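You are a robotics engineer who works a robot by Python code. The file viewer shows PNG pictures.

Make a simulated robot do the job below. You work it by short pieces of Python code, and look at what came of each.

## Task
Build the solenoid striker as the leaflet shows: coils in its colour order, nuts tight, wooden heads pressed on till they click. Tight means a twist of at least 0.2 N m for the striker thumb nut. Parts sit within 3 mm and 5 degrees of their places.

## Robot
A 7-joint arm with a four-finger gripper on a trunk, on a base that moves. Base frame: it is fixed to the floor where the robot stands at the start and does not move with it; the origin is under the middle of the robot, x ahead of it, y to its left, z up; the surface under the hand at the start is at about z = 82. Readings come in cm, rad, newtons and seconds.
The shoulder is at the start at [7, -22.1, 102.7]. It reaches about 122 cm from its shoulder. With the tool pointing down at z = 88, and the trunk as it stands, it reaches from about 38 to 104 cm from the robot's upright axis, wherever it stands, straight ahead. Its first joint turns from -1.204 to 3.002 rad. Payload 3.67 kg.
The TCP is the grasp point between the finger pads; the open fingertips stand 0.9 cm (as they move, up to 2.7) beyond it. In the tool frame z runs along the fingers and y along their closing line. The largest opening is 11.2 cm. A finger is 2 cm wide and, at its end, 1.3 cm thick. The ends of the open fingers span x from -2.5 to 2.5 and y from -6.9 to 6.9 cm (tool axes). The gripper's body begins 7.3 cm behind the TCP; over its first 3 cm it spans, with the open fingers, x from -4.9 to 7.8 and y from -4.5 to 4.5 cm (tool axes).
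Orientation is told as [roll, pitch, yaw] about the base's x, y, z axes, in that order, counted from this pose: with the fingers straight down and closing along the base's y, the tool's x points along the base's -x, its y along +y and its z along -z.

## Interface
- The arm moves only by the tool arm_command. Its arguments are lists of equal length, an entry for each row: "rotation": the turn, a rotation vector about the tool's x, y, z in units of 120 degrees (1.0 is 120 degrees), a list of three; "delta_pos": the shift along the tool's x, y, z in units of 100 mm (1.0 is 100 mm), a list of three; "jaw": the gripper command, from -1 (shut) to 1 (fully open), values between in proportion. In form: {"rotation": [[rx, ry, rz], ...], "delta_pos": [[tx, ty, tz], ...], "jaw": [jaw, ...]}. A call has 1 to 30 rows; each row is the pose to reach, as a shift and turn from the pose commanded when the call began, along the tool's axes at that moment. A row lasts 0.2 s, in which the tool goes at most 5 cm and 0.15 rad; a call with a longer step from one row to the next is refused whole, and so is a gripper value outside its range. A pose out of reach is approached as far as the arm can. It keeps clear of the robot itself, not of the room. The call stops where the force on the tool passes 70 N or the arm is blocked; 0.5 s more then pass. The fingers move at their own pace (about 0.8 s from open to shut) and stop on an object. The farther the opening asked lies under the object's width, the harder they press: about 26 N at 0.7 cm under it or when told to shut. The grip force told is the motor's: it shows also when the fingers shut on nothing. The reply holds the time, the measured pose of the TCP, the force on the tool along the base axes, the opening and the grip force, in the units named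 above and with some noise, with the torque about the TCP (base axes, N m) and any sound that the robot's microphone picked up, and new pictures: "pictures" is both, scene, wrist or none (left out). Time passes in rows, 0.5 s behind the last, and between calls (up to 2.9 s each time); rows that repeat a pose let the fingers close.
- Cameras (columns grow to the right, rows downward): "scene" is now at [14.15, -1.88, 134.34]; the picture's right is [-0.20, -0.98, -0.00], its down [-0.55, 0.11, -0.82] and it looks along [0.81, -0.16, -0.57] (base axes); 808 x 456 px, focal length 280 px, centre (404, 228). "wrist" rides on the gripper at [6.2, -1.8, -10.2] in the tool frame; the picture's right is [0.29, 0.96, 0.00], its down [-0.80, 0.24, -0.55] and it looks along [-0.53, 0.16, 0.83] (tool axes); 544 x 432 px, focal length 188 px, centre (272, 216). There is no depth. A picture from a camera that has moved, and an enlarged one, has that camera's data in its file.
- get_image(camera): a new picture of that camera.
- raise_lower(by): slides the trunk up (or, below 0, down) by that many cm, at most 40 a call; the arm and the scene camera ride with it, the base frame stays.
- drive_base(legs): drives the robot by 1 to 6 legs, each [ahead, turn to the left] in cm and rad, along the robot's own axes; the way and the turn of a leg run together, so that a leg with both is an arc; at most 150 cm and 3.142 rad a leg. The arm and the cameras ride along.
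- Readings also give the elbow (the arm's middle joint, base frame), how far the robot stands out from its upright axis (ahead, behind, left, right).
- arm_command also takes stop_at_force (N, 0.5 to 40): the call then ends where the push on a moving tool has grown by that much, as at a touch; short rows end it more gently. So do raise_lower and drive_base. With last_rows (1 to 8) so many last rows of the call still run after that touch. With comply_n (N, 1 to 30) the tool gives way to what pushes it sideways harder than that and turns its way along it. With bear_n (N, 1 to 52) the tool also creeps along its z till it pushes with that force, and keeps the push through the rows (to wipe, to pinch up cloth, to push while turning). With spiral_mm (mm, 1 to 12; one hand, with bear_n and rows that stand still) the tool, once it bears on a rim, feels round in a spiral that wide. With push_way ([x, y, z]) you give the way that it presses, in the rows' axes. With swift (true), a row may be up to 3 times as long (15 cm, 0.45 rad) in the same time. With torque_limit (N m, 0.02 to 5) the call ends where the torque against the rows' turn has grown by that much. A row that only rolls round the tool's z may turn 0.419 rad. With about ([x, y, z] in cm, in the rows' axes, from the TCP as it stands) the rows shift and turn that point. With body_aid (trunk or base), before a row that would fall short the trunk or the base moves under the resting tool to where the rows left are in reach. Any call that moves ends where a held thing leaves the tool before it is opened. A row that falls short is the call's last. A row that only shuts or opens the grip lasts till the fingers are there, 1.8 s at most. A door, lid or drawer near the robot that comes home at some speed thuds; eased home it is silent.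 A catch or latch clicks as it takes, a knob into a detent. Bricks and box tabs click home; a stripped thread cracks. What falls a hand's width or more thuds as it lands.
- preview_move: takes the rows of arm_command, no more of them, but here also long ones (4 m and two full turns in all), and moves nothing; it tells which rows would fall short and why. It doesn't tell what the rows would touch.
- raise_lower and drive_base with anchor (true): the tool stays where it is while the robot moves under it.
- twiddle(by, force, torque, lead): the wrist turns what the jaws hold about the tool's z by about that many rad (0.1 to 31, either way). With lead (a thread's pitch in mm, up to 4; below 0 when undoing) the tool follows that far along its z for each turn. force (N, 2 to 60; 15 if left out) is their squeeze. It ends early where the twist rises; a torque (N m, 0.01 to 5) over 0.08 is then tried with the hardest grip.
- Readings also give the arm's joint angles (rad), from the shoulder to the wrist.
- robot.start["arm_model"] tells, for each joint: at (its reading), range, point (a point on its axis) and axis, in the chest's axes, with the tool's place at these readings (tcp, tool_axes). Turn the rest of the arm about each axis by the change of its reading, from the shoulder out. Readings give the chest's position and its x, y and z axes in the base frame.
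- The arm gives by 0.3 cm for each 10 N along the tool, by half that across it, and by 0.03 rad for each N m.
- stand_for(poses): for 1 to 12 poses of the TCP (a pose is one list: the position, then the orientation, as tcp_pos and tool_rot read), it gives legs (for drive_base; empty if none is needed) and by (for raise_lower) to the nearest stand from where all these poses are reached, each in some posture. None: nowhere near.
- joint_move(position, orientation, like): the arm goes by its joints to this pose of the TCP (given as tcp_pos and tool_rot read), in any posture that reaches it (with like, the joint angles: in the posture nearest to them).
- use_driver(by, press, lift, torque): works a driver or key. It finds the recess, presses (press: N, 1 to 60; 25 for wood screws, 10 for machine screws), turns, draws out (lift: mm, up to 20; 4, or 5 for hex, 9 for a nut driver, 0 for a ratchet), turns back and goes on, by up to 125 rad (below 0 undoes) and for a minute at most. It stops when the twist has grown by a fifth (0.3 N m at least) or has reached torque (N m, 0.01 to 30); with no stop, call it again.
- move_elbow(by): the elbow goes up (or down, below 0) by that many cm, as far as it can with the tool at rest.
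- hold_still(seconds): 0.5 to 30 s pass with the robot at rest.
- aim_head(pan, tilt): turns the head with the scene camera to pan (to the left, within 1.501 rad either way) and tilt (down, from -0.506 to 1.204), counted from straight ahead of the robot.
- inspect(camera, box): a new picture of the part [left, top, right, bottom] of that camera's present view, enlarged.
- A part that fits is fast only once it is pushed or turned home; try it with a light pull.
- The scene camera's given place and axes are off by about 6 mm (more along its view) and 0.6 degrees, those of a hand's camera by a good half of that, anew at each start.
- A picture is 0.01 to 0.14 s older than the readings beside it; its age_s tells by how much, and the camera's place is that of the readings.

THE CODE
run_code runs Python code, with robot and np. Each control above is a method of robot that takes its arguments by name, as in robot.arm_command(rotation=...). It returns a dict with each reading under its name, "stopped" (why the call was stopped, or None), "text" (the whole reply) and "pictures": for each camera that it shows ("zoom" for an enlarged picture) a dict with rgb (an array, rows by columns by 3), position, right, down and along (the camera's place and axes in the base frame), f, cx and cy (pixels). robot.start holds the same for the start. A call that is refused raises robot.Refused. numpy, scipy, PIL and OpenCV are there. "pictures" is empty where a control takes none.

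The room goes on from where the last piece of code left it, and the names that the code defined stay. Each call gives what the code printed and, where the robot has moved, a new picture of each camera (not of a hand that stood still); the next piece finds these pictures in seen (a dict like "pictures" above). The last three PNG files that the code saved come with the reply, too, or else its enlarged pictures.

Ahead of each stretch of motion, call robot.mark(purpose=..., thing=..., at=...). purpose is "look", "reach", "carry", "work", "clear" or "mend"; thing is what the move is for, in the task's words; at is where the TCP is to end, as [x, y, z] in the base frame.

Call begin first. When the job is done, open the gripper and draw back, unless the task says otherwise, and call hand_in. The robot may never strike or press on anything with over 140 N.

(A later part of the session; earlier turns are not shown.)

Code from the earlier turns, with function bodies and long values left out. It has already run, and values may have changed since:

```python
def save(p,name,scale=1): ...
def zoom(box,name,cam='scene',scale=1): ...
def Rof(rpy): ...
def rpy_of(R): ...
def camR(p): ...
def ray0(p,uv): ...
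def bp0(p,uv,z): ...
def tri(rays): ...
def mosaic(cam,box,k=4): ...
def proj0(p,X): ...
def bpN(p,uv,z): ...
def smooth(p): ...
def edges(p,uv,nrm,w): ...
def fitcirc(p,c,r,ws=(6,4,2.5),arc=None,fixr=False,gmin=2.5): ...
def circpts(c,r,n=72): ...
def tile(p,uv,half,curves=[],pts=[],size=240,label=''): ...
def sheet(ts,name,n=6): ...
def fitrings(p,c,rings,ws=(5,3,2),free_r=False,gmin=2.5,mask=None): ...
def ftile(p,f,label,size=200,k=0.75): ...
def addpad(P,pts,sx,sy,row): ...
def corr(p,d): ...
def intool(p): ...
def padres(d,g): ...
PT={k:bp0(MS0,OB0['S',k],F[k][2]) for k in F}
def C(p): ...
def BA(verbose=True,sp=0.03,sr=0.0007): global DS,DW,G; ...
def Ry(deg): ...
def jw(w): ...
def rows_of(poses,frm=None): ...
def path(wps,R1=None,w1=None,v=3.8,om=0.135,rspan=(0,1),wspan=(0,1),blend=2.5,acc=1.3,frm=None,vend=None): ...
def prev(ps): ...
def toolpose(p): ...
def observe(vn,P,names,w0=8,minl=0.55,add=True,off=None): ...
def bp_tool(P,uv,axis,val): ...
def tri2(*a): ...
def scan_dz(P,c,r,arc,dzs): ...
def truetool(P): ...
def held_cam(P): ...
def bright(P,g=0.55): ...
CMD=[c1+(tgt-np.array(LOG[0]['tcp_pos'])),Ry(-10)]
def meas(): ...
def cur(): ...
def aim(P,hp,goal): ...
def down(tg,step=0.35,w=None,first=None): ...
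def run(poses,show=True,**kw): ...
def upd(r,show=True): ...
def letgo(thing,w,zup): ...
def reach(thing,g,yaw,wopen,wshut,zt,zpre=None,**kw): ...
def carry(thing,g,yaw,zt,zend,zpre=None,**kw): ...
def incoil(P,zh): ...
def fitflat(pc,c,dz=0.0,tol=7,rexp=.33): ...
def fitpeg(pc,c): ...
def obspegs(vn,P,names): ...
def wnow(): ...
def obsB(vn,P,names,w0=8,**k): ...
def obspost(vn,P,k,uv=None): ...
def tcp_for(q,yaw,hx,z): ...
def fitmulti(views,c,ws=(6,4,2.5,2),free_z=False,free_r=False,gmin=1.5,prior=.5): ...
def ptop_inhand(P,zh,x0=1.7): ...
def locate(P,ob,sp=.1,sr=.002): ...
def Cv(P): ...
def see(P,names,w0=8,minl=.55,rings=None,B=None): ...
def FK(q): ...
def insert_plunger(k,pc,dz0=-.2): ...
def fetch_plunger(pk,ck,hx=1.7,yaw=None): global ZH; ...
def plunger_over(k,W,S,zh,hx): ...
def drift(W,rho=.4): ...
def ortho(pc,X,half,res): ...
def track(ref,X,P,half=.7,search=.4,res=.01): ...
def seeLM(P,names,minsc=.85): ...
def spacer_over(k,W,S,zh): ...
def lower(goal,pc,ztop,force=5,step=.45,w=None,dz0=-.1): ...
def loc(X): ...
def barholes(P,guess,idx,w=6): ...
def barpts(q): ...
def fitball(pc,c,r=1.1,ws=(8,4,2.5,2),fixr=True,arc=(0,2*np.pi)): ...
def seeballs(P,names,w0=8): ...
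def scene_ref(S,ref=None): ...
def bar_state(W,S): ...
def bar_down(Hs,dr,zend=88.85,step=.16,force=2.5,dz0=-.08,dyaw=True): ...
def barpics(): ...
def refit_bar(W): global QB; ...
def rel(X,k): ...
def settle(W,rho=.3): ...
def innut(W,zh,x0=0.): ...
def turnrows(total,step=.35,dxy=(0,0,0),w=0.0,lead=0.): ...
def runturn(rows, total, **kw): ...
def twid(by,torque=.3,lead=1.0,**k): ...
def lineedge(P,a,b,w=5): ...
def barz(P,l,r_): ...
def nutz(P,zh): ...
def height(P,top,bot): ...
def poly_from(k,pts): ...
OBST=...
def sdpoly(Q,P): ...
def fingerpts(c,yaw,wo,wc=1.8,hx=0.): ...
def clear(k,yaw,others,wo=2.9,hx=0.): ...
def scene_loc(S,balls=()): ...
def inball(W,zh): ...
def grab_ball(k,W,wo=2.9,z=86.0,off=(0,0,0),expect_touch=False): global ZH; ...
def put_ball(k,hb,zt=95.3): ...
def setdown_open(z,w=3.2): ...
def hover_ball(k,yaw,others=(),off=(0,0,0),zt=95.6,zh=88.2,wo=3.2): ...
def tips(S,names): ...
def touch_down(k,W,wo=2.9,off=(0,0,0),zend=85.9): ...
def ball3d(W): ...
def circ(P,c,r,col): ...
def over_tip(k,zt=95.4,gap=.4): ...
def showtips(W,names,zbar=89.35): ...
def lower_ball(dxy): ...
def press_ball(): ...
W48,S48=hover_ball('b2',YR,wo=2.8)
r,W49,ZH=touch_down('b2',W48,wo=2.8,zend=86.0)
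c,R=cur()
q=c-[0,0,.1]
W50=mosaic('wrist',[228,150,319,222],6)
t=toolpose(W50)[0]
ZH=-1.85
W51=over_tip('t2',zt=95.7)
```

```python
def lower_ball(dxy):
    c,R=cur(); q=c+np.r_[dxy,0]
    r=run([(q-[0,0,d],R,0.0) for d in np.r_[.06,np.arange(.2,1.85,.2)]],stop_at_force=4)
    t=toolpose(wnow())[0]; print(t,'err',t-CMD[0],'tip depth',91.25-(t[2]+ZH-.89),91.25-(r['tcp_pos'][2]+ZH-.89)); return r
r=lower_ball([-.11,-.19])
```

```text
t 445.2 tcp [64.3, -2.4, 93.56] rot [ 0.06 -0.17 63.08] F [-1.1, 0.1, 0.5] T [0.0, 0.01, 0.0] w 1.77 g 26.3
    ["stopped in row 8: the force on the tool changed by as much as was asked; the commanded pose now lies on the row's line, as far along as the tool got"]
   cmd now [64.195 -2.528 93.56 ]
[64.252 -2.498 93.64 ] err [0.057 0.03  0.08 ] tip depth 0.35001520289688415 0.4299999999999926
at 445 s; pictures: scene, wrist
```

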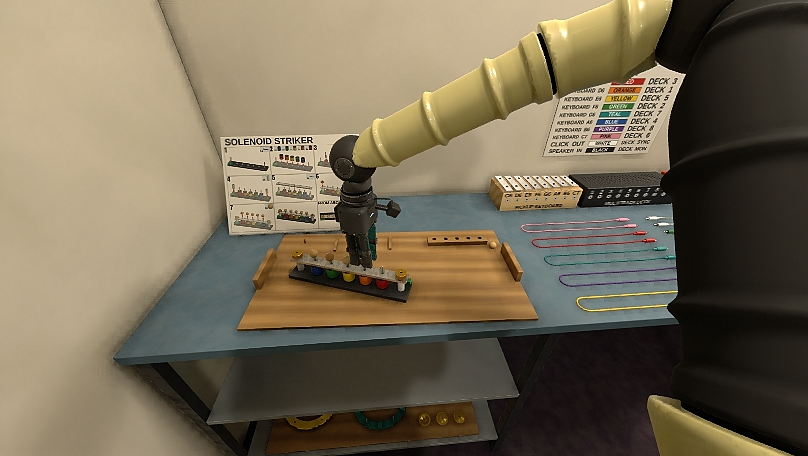

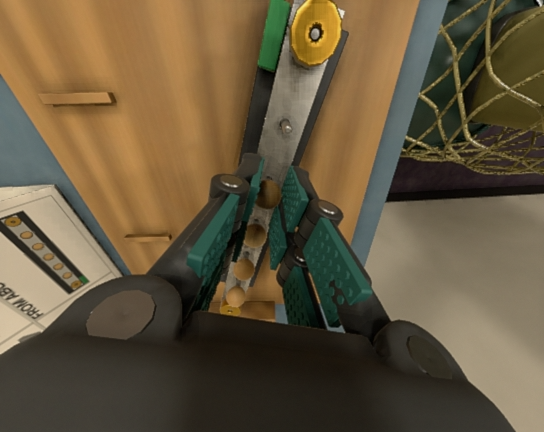

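```python
def press_ball(up=.62):
    c,R=cur(); z0=c[2]; robot.mark(purpose='work',thing='wooden head',at=[c[0],c[1],z0-.8])
    r=run([(c-[0,0,d],R,0.0) for d in np.arange(.15,1.55,.15)],stop_at_force=22)
    t=toolpose(wnow())[0]; print('ball z',t[2]+ZH,r['tcp_pos'][2]+ZH)
    if 'snap' not in r['text']: print('NO SNAP'); return None
    seat=(t[2]+r['tcp_pos'][2])/2; c,R=cur(); robot.mark(purpose='work',thing='wooden head',at=[c[0],c[1],seat+up])
    r=run([(np.r_[c[:2],seat+d],R,0.0) for d in [-.3,.15,.45,up]]); print('seat',seat)
    W=mosaic('wrist',[228,120,319,222],6); print(ball3d(W)); save(W,'w.png',1.); return seat
seat=press_ball()
```

```text
t 447.6 tcp [64.33, -2.45, 92.97] rot [-0.17 -0.4  63.03] F [0.1, -0.3, 18.9] T [-0.02, -0.03, -0.01] w 1.77 g 25.9
    ['heard: snap']
ball z 91.12124465704481 91.12
t 448.7 tcp [64.26, -2.61, 93.46] rot [ 0.17 -0.23 63.08] F [0.1, 1.3, -5.1] T [0.02, 0.01, 0.01] w 1.77 g 26.4
seat 92.97062232852241
(array([-0.048, -0.017, -1.805]), 0.78)
at 449 s; pictures: scene, wrist, w.png
```

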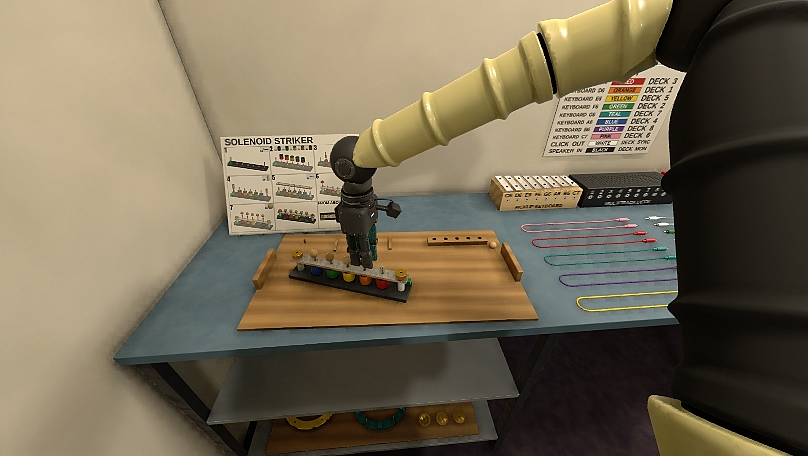

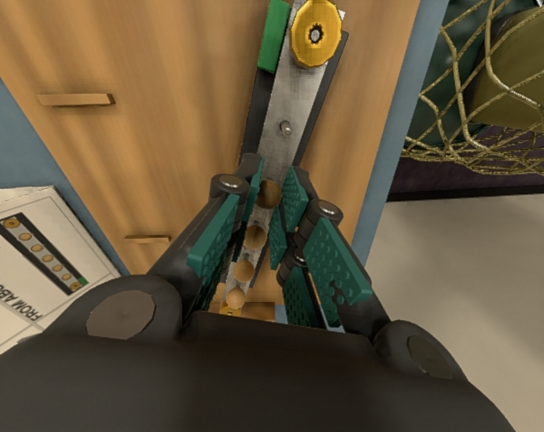

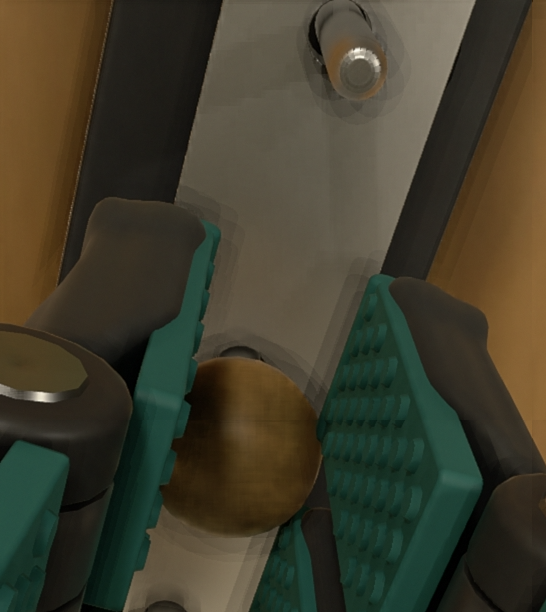

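```python
S52=mosaic('scene',[440,222,540,290],6); save(S52,'s.png',2)
for yaw in range(-60,130,5):
    print(yaw,[clear('b5',yaw,[],wo) for wo in (2.4,2.7)])
```

```text
-60 [(np.float64(-0.28), 'rack'), (np.float64(-0.4), 'rack')]
-55 [(np.float64(-0.26), 'rack'), (np.float64(-0.37), 'rack')]
-50 [(np.float64(-0.44), 'rack'), (np.float64(-0.55), 'rack')]
-45 [(np.float64(-0.53), 'rack'), (np.float64(-0.62), 'rack')]
-40 [(np.float64(-0.51), 'rack'), (np.float64(-0.64), 'rack')]
-35 [(np.float64(-0.65), 'rack'), (np.float64(-0.71), 'rack')]
-30 [(np.float64(-0.69), 'rack'), (np.float64(-0.83), 'rack')]
-25 [(np.float64(-0.79), 'rack'), (np.float64(-0.9), 'rack')]
-20 [(np.float64(-0.97), 'rack'), (np.float64(-1.12), 'rack')]
-15 [(np.float64(-1.14), 'rack'), (np.float64(-1.29), 'rack')]
-10 [(np.float64(-1.2), 'rack'), (np.float64(-1.2), 'rack')]
-5 [(np.float64(-1.01), 'rack'), (np.float64(-1.0), 'rack')]
0 [(np.float64(-0.86), 'rack'), (np.float64(-0.85), 'rack')]
5 [(np.float64(-0.73), 'rack'), (np.float64(-0.72), 'rack')]
10 [(np.float64(-0.64), 'rack'), (np.float64(-0.63), 'rack')]
15 [(np.float64(-0.57), 'rack'), (np.float64(-0.57), 'rack')]
20 [(np.float64(-0.4), 'rack'), (np.float64(-0.4), 'rack')]
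25 [(np.float64(-0.22), 'rack'), (np.float64(-0.22), 'rack')]
30 [(np.float64(-0.03), 'rack'), (np.float64(-0.03), 'rack')]
35 [(np.float64(0.01), 'rack'), (np.float64(0.01), 'rack')]
40 [(np.float64(-0.19), 'rack'), (np.float64(-0.19), 'rack')]
45 [(np.float64(-0.38), 'rack'), (np.float64(-0.38), 'rack')]
50 [(np.float64(-0.56), 'rack'), (np.float64(-0.56), 'rack')]
55 [(np.float64(-0.62), 'rack'), (np.float64(-0.61), 'rack')]
60 [(np.float64(-0.71), 'rack'), (np.float64(-0.69), 'rack')]
65 [(np.float64(-0.83), 'rack'), (np.float64(-0.81), 'rack')]
70 [(np.float64(-0.97), 'rack'), (np.float64(-0.96), 'rack')]
75 [(np.float64(-1.14), 'rack'), (np.float64(-1.14), 'rack')]
80 [(np.float64(-1.2), 'rack'), (np.float64(-1.35), 'rack')]
85 [(np.float64(-1.01), 'rack'), (np.float64(-1.13), 'rack')]
90 [(np.float64(-0.81), 'rack'), (np.float64(-0.96), 'rack')]
95 [(np.float64(-0.72), 'rack'), (np.float64(-0.86), 'rack')]
100 [(np.float64(-0.64), 'rack'), (np.float64(-0.69), 'rack')]
105 [(np.float64(-0.53), 'rack'), (np.float64(-0.67), 'rack')]
110 [(np.float64(-0.52), 'rack'), (np.float64(-0.6), 'rack')]
115 [(np.float64(-0.45), 'rack'), (np.float64(-0.57), 'rack')]
120 [(np.float64(-0.28), 'rack'), (np.float64(-0.4), 'rack')]
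125 [(np.float64(-0.26), 'rack'), (np.float64(-0.37), 'rack')]
at 449 s; pictures: s.png
```

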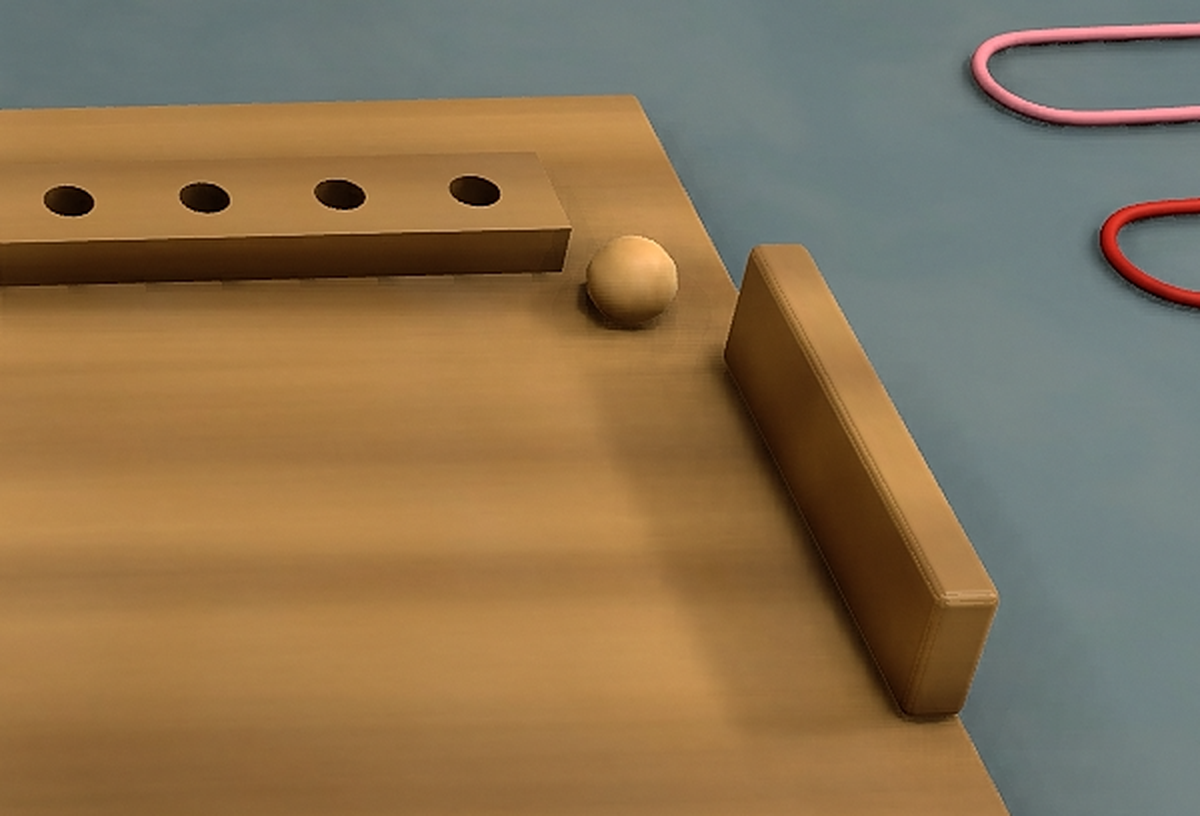

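```python
for hx in (0,-.1,-.2,-.3):
    print(hx,[(y,float(clear('b5',y,[],2.8,hx)[0])) for y in range(28,42,2)])
def clr2(k,yaw,wo,wc,hx,hy=0):
    a=np.array([np.cos(np.radians(yaw)),np.sin(np.radians(yaw))]); u=np.array([-a[1],a[0]])
    Q=fingerpts(PT[k],yaw,wo,wc=wc,hx=hx)+hy*u; return {n:round(float(sdpoly(Q,OBST[n]).min()),2) for n in ('rack','handle')}
print(clr2('b5',33,2.8,2.8,-.15),clr2('b5',33,2.8,1.77,-.15))
pv=robot.preview_move(**rows_of([(np.array([72,-39.9,95.]),Ry(33.),2.8),(np.array([72,-39.9,86.]),Ry(33.),2.8)])); print(pv['text'][:600])
```

```text
0 [(28, -0.11), (30, -0.03), (32, 0.05), (34, 0.05), (36, -0.03), (38, -0.11), (40, -0.19)]
-0.1 [(28, -0.03), (30, 0.05), (32, 0.12), (34, 0.13), (36, 0.05), (38, -0.03), (40, -0.11)]
-0.2 [(28, 0.05), (30, 0.12), (32, 0.2), (34, 0.2), (36, 0.12), (38, 0.04), (40, -0.03)]
-0.3 [(28, 0.13), (30, 0.2), (32, 0.28), (34, 0.27), (36, 0.19), (38, 0.12), (40, 0.05)]
{'rack': 0.53, 'handle': 1.08} {'rack': 0.19, 'handle': 0.72}
every row is in reach
at 449 s; pictures: scene, wrist
```

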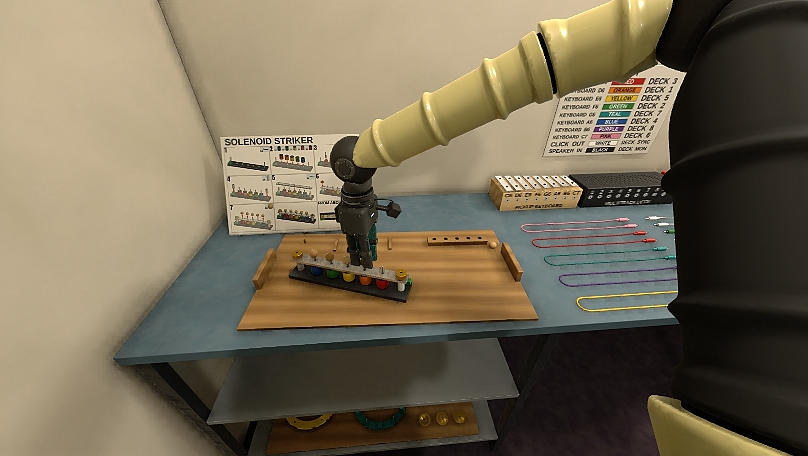

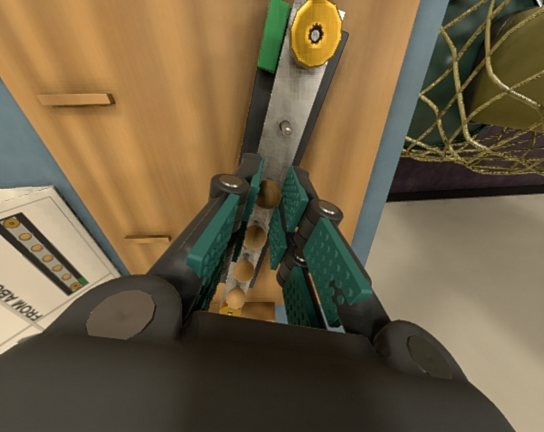

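```python
r=setdown_open(seat-.05,w=2.8)
a33=np.array([np.cos(np.radians(33)),np.sin(np.radians(33)),0])
W53,S53=hover_ball('b5',33.,off=-.15*a33,wo=2.8,zt=96.,zh=88.4)
scene_loc(S53,[]); tips(S53,['t1'])
```

```text
t 449.8 tcp [64.32, -2.54, 92.96] rot [ 0.06 -0.29 63.08] F [0.2, 0.7, -0.4] T [0.0, 0.03, 0.01] w 2.78 g 0.1
t 453.2 tcp [71.84, -39.97, 88.13] rot [ 0.23  0.11 33.29] F [0.2, -0.2, 0.1] T [-0.01, 0.05, -0.01] w 2.78 g 0.1
b5 [ 0.1  -0.02  0.02] 1.0
located wrist [ 0.086 -0.049 -0.005] [0.016 0.022 0.004] res [0.1]
ball in tool [-0.188 -0.095  3.649] err [-0.083 -0.021 -0.189]
   fA [0.   0.06] 0.95   fB [0.01 0.05] 0.94   fC [-0.01  0.06] 0.94
located scene [ 0.032 -0.002  0.007] [ 0.002  0.016 -0.   ] res [0.1 0.1 0.1]
t1 [ 0.004 -0.002] [1.]
at 453 s; pictures: scene, wrist, w.png, s.png
```

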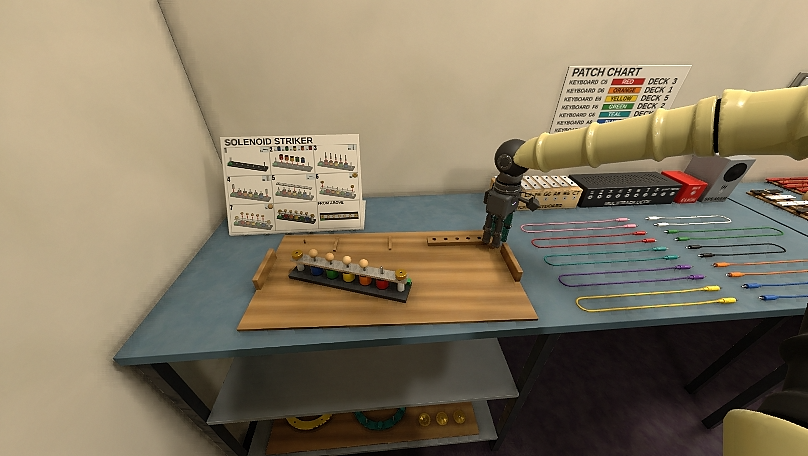

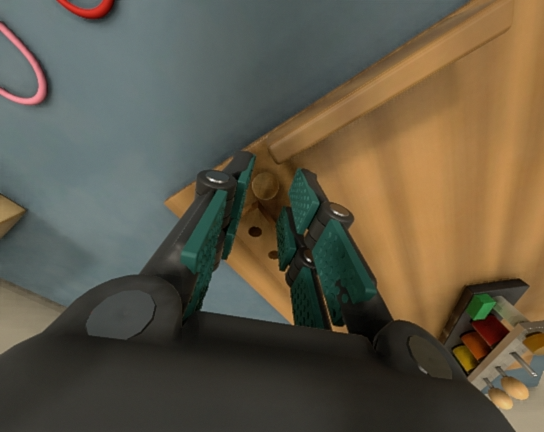

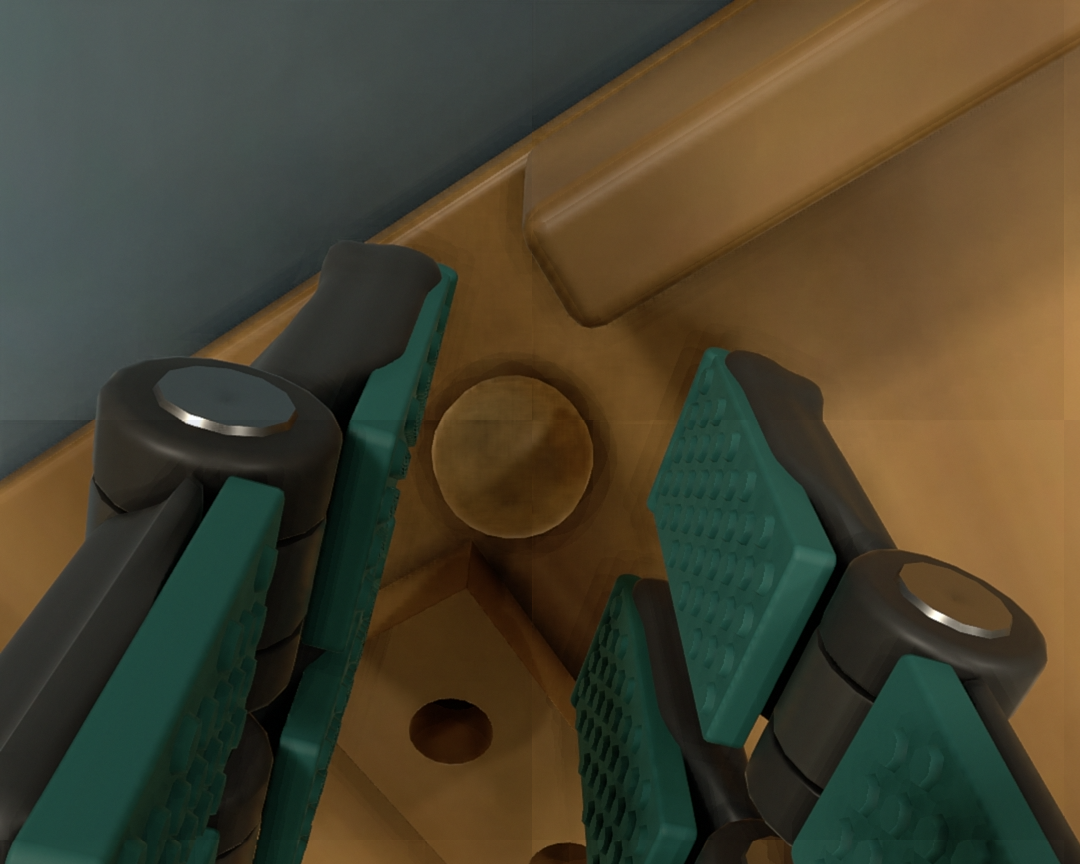

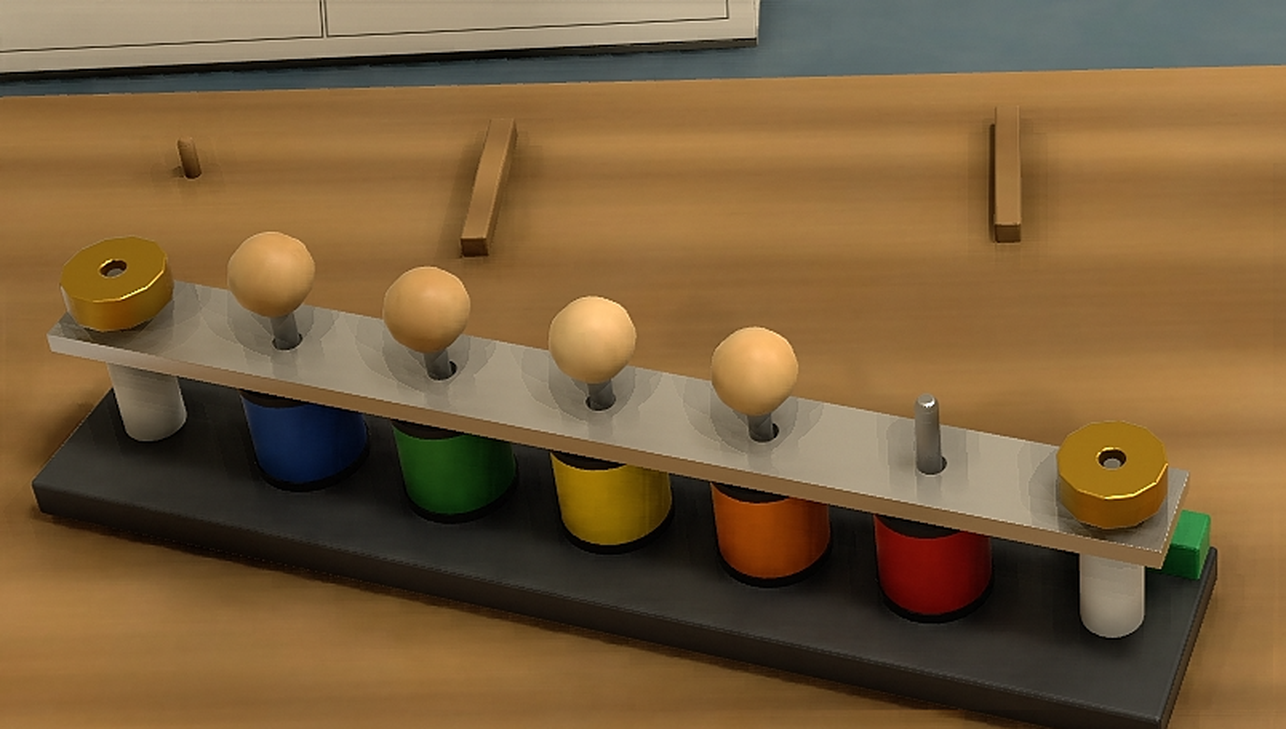

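```python
pc=Cv(W53)
t,Rt=truetool(W53)
B=bp0(pc,(471,541),83.68); print('bottom',B)
for z in (85.1,85.2,85.3): print(z,bp0(pc,(468,588),z))
for nm,uv,z in [('corner',(468,588),85.2),('left',(368,640),85.2),('right',(575,727),85.2),('hc',(596,326),87.15),('hc2',(527,228),87.15)]:
    X=bp0(pc,uv,z); d=X-PT['b5']; print(nm,X.round(2),'rel ball in hand axes',round(d@a33,2),round(d@np.array([-a33[1],a33[0],0]),2))
```

```text
bottom [ 73.642 -39.009  83.68 ]
85.1 [ 73.582 -39.027  85.1  ]
85.2 [ 73.537 -39.068  85.2  ]
85.3 [ 73.492 -39.11   85.3  ]
corner [ 73.54 -39.07  85.2 ] rel ball in hand axes 1.72 -0.12
left [ 75.17 -39.34  85.2 ] rel ball in hand axes 2.94 -1.24
right [ 73.94 -36.29  85.2 ] rel ball in hand axes 3.58 1.99
hc [ 69.63 -41.31  87.15] rel ball in hand axes -2.77 0.13
hc2 [ 69.54 -42.47  87.15] rel ball in hand axes -3.48 -0.8
at 453 s; pictures: none, as the robot has not moved
```

```python
r=grab_ball('b5',W53,wo=2.8,z=86.08,off=-.1*a33)
W54=mosaic('wrist',[228,150,319,250],6); t=toolpose(W54)[0]; ZH=PT['b5'][2]-t[2]; print(t,ZH); hb=inball(W54,ZH); save(W54,'w.png',1.3)
```

```text
t 454.9 tcp [72.04, -39.79, 85.86] rot [ 0.11  0.11 33.29] F [-0.6, 0.4, 0.6] T [0.01, 0.0, 0.02] w 2.78 g 0.0
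[ 71.88  -39.908  86.014] -1.452410863794512
ball in hand [ 0.041 -0.177 -1.452] 0.61
at 455 s; pictures: scene, wrist, fit.png, w.png
```

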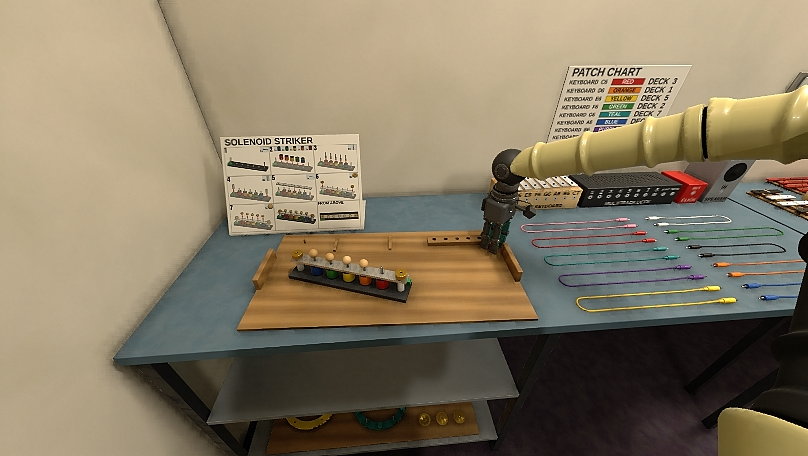

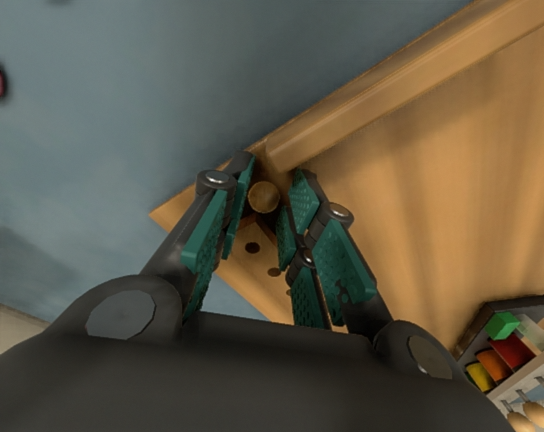

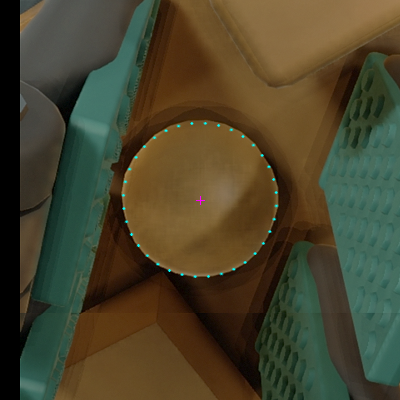

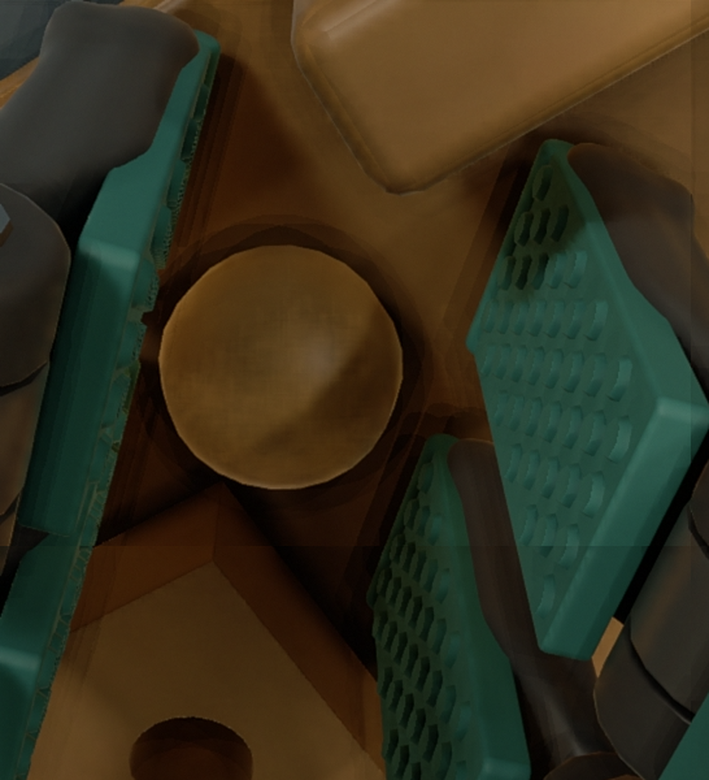

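```python
u33=np.array([-a33[1],a33[0],0]); c,R=cur(); q=c-.16*u33-.05*a33+[0,0,.08]
r=run([(q,R,2.8),(q,R,0.0)])
W55=mosaic('wrist',[228,150,319,222],6); t=toolpose(W55)[0]; ZH=PT['b5'][2]-t[2]; print(t,ZH); hb=inball(W55,ZH); print(ball3d(W55))
```

```text
t 455.7 tcp [72.16, -39.96, 86.05] rot [ 0.17  0.06 32.95] F [-0.3, -0.4, -0.8] T [0.0, -0.04, -0.02] w 1.76 g 25.6
[ 72.08  -40.008  86.144] -1.5825489629648644
ball in hand [ 0.084  0.031 -1.583] 0.75
(array([-0.069, -0.024, -1.314]), 0.79)
at 456 s; pictures: scene, wrist, fit.png
```

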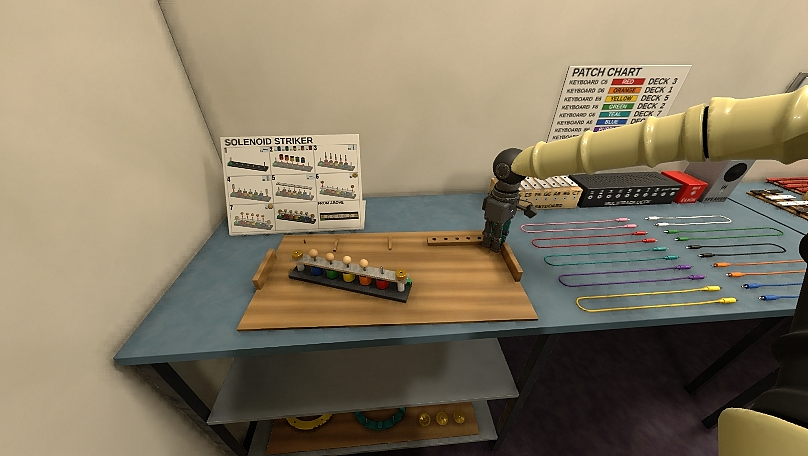

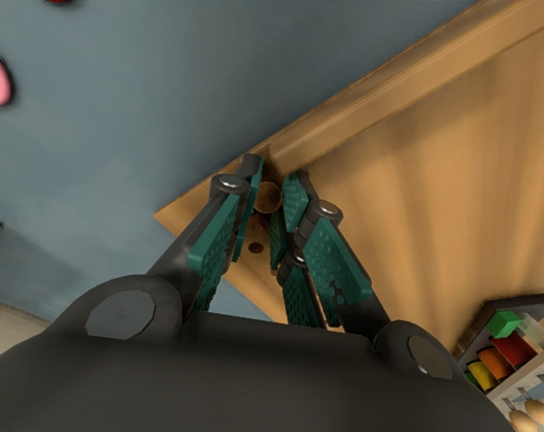

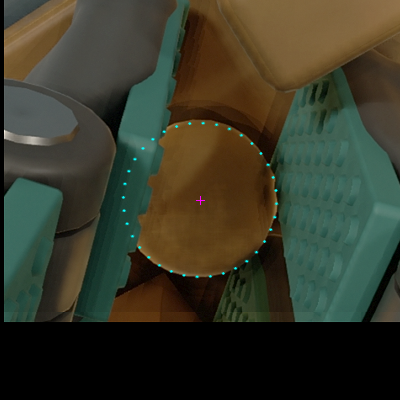

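```python
ZH=-1.44; hb=np.array([0,0,ZH])
W56=over_tip('t1',zt=95.4)
W56b=mosaic('wrist',[228,70,330,222],6); PT['pA']=np.r_[PT['postA']]; showtips(W56b,['pA','t1'],zbar=89.); print(ball3d(W56))
```

```text
t 459.1 tcp [62.43, -5.96, 93.87] rot [ 0.57 -0.29 63.14] F [-0.7, -0.6, 0.3] T [0.01, 0.01, 0.01] w 1.76 g 25.8
[62.274 -6.122 93.931] err [ 0.013  0.122 -0.049]
pA [[694. 567.]] [[679. 541.]]
t1 [[ 463. 1407.]] [[ 467. 1269.]]
(array([ 0.052,  0.028, -1.543]), 0.88)
at 459 s; pictures: scene, wrist, ov.png
```

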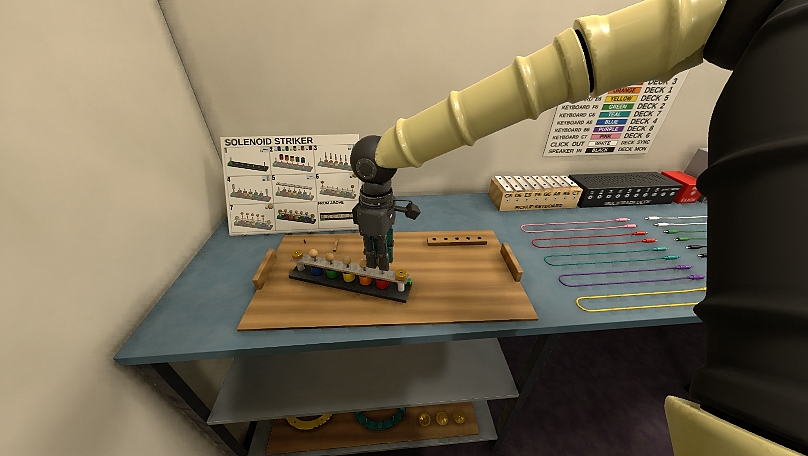

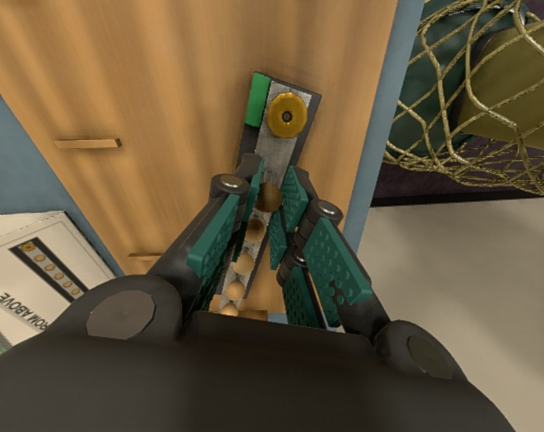

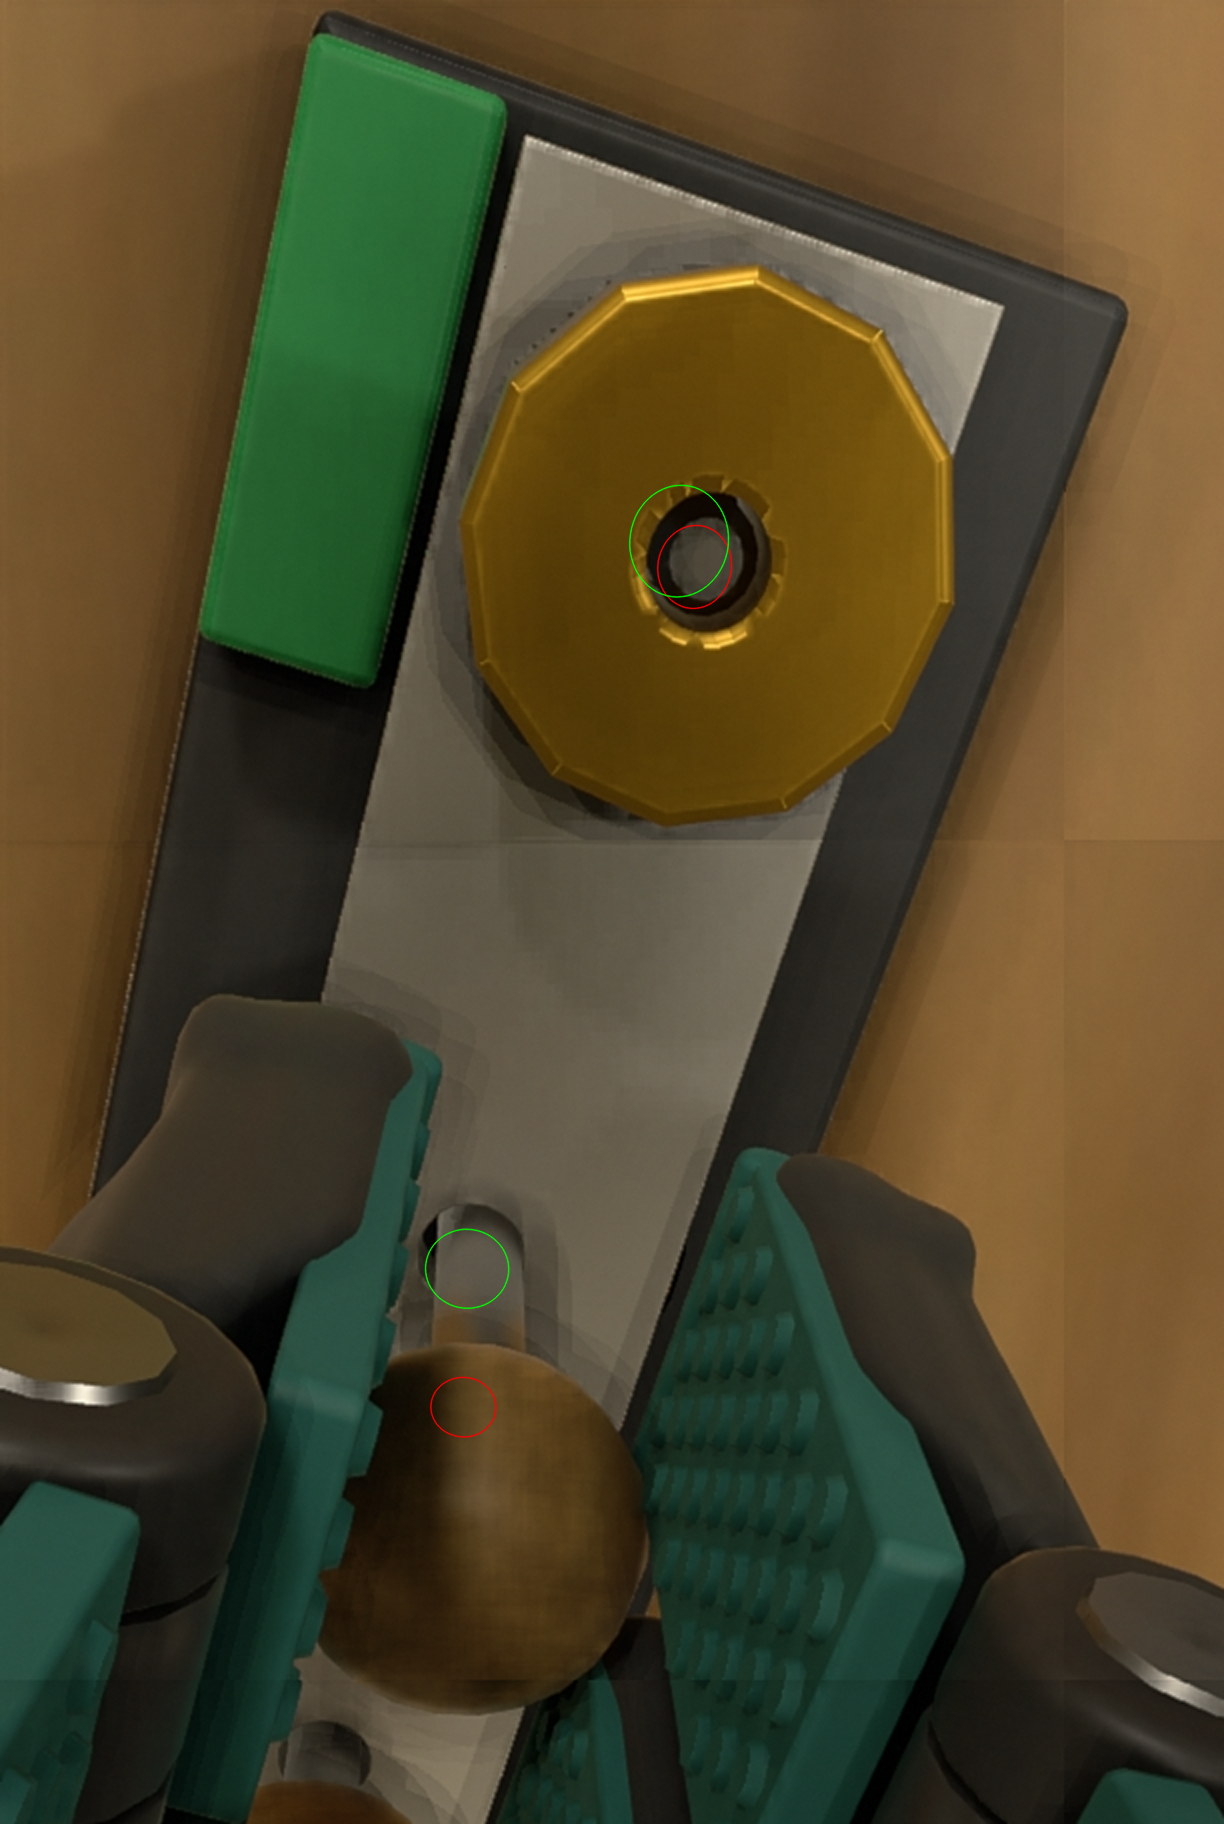

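```python
r=lower_ball([-.11,-.21])
```

```text
t 461.2 tcp [62.39, -6.58, 93.17] rot [ 0.57 -0.17 63.14] F [0.4, -0.8, -0.6] T [0.05, 0.03, -0.02] w 1.76 g 25.8
    ["stopped in row 8: the force on the tool changed by as much as was asked; the commanded pose now lies on the row's line, as far along as the tool got"]
   cmd now [62.151 -6.454 93.17 ]
[62.277 -6.472 93.217] err [ 0.127 -0.018  0.047] tip depth 0.3631752117280911 0.4099999999999966
at 461 s; pictures: scene, wrist
```

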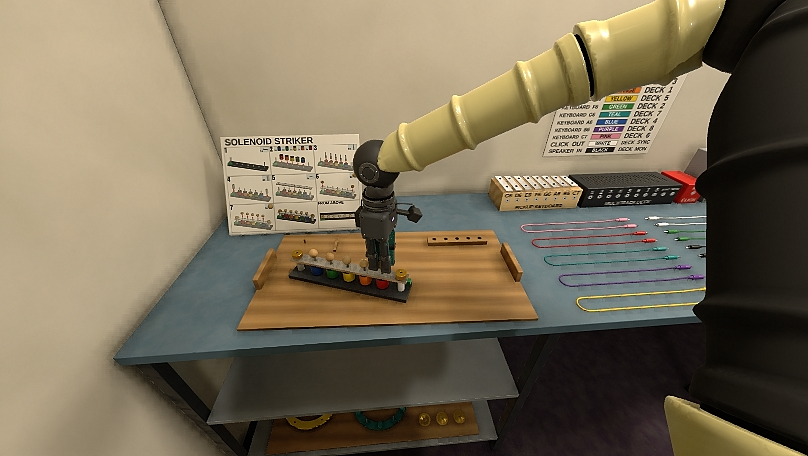

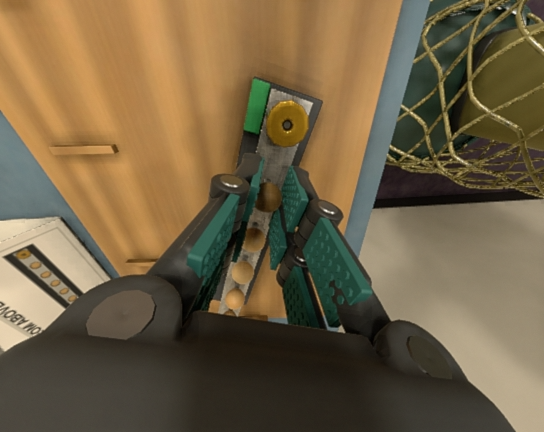

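```python
seat=press_ball(.6)
```

```text
t 463.4 tcp [62.41, -6.4, 92.17] rot [ 0.52 -0.29 63.2 ] F [-0.9, 0.3, 12.8] T [-0.02, 0.0, 0.05] w 1.7 g 25.8
    ['heard: snap']
ball z 90.86786900472816 90.73
t 464.4 tcp [62.4, -6.34, 92.62] rot [ 0.46 -0.17 63.08] F [0.3, -0.4, -0.5] T [0.01, -0.01, 0.01] w 1.7 g 25.9
seat 92.23893450236409
(array([ 0.038, -0.036, -1.519]), 0.51)
at 464 s; pictures: scene, wrist, w.png
```

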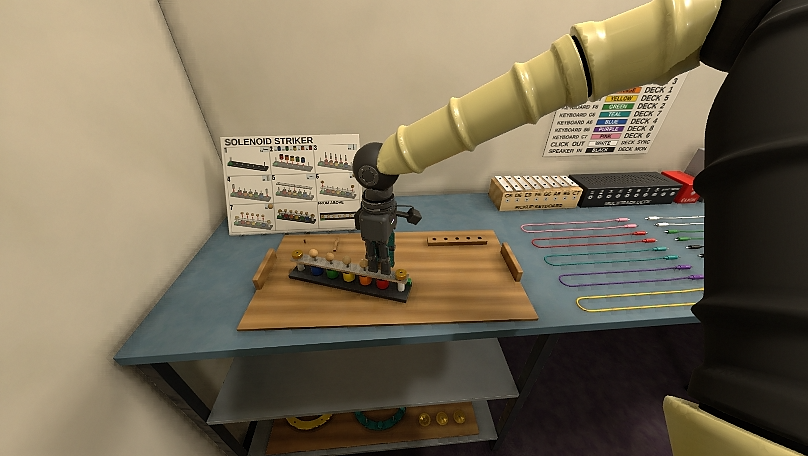

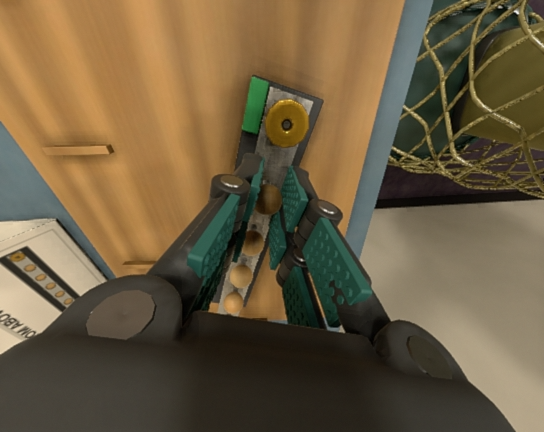

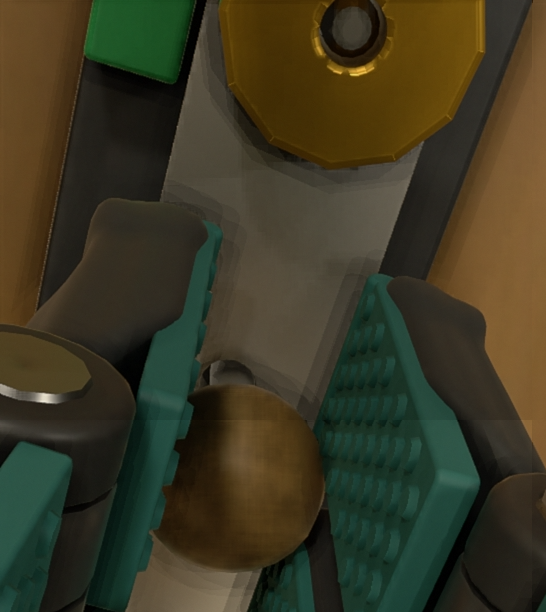

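```python
c,R=cur(); robot.mark(purpose='work',thing='wooden head',at=[c[0],c[1],c[2]+.3])
r=run([(c+[0,0,d],R,0.0) for d in [.1,.2,.3,.4,.5]],stop_at_force=4); print(r['ft_force'])
W57=mosaic('wrist',[228,120,319,222],6); print(toolpose(W57)[0]); save(W57,'w.png',1.)
```

```text
t 465.7 tcp [62.27, -6.43, 92.72] rot [ 0.46 -0.29 63.08] F [-0.2, 0.1, -0.2] T [0.01, -0.01, 0.01] w 1.7 g 25.5
    ["stopped in row 4: the force on the tool changed by as much as was asked; the commanded pose now lies on the row's line, as far along as the tool got"]
   cmd now [62.151 -6.454 92.839]
[-0.2, 0.1, -0.2]
[62.199 -6.514 92.605]
at 466 s; pictures: scene, wrist, w.png
```

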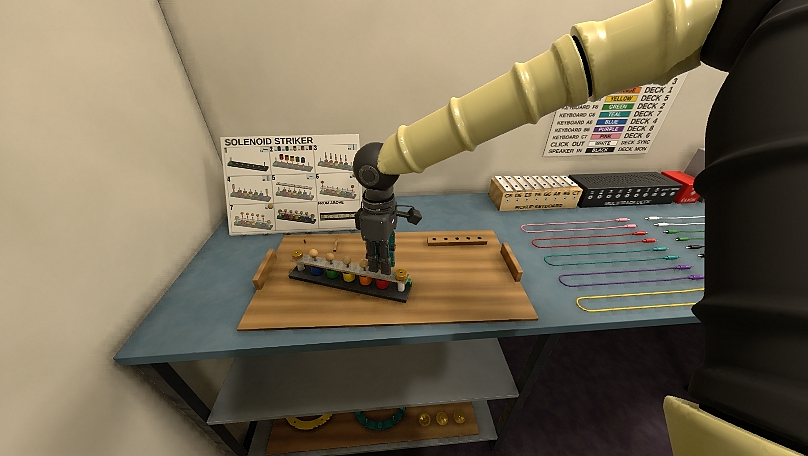

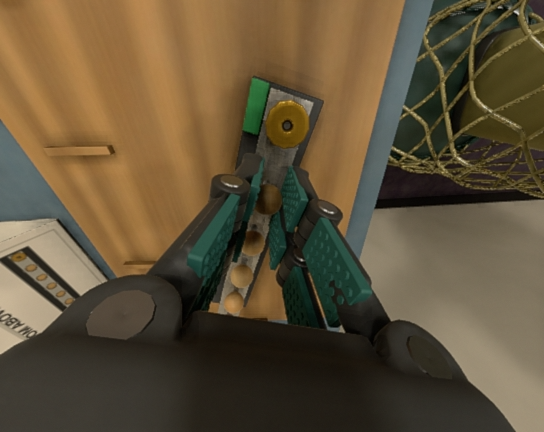

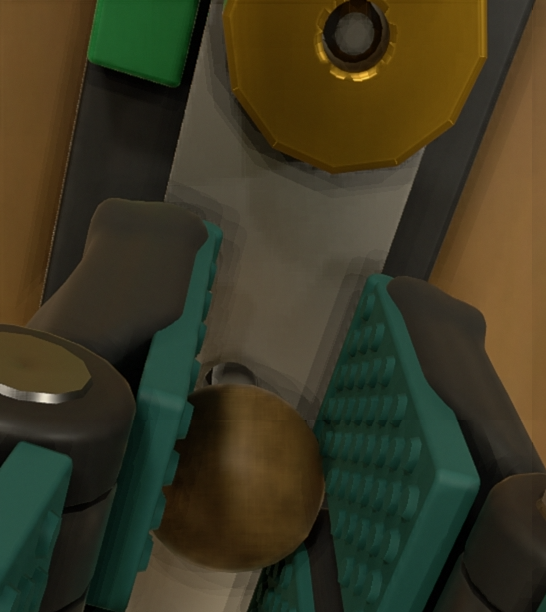

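```python
c,R=cur(); g=[c[0]-2,c[1]-8,106.]
robot.mark(purpose='clear',thing='wooden head',at=g); q=c-[0,0,.45]
r=run([((c+q)/2,R,0.0),(q,R,0.0),(q,R,3.2)])
r=run(path([[c[0],c[1],99.],g],R,8.,wspan=(.35,.9),blend=2.5))
S58=mosaic('scene',[280,235,420,311],6); save(S58,'s.png',1.7)
L58=mosaic('scene',[216,130,372,240],6); save(L58,'l.png',1.5)
W58=mosaic('wrist',[150,130,400,330],4); save(W58,'w.png',1.1)
```

```text
t 466.6 tcp [62.17, -6.55, 92.49] rot [ 0.46 -0.29 63.08] F [-0.9, -0.2, -0.1] T [-0.01, -0.01, 0.01] w 3.21 g 0.1
t 468.8 tcp [60.23, -14.51, 105.95] rot [ 0.23  0.   63.08] F [-0.3, 0.1, 0.4] T [0.0, 0.0, -0.02] w 8.02 g 0.1
at 469 s; pictures: scene, wrist, s.png, l.png, w.png
```

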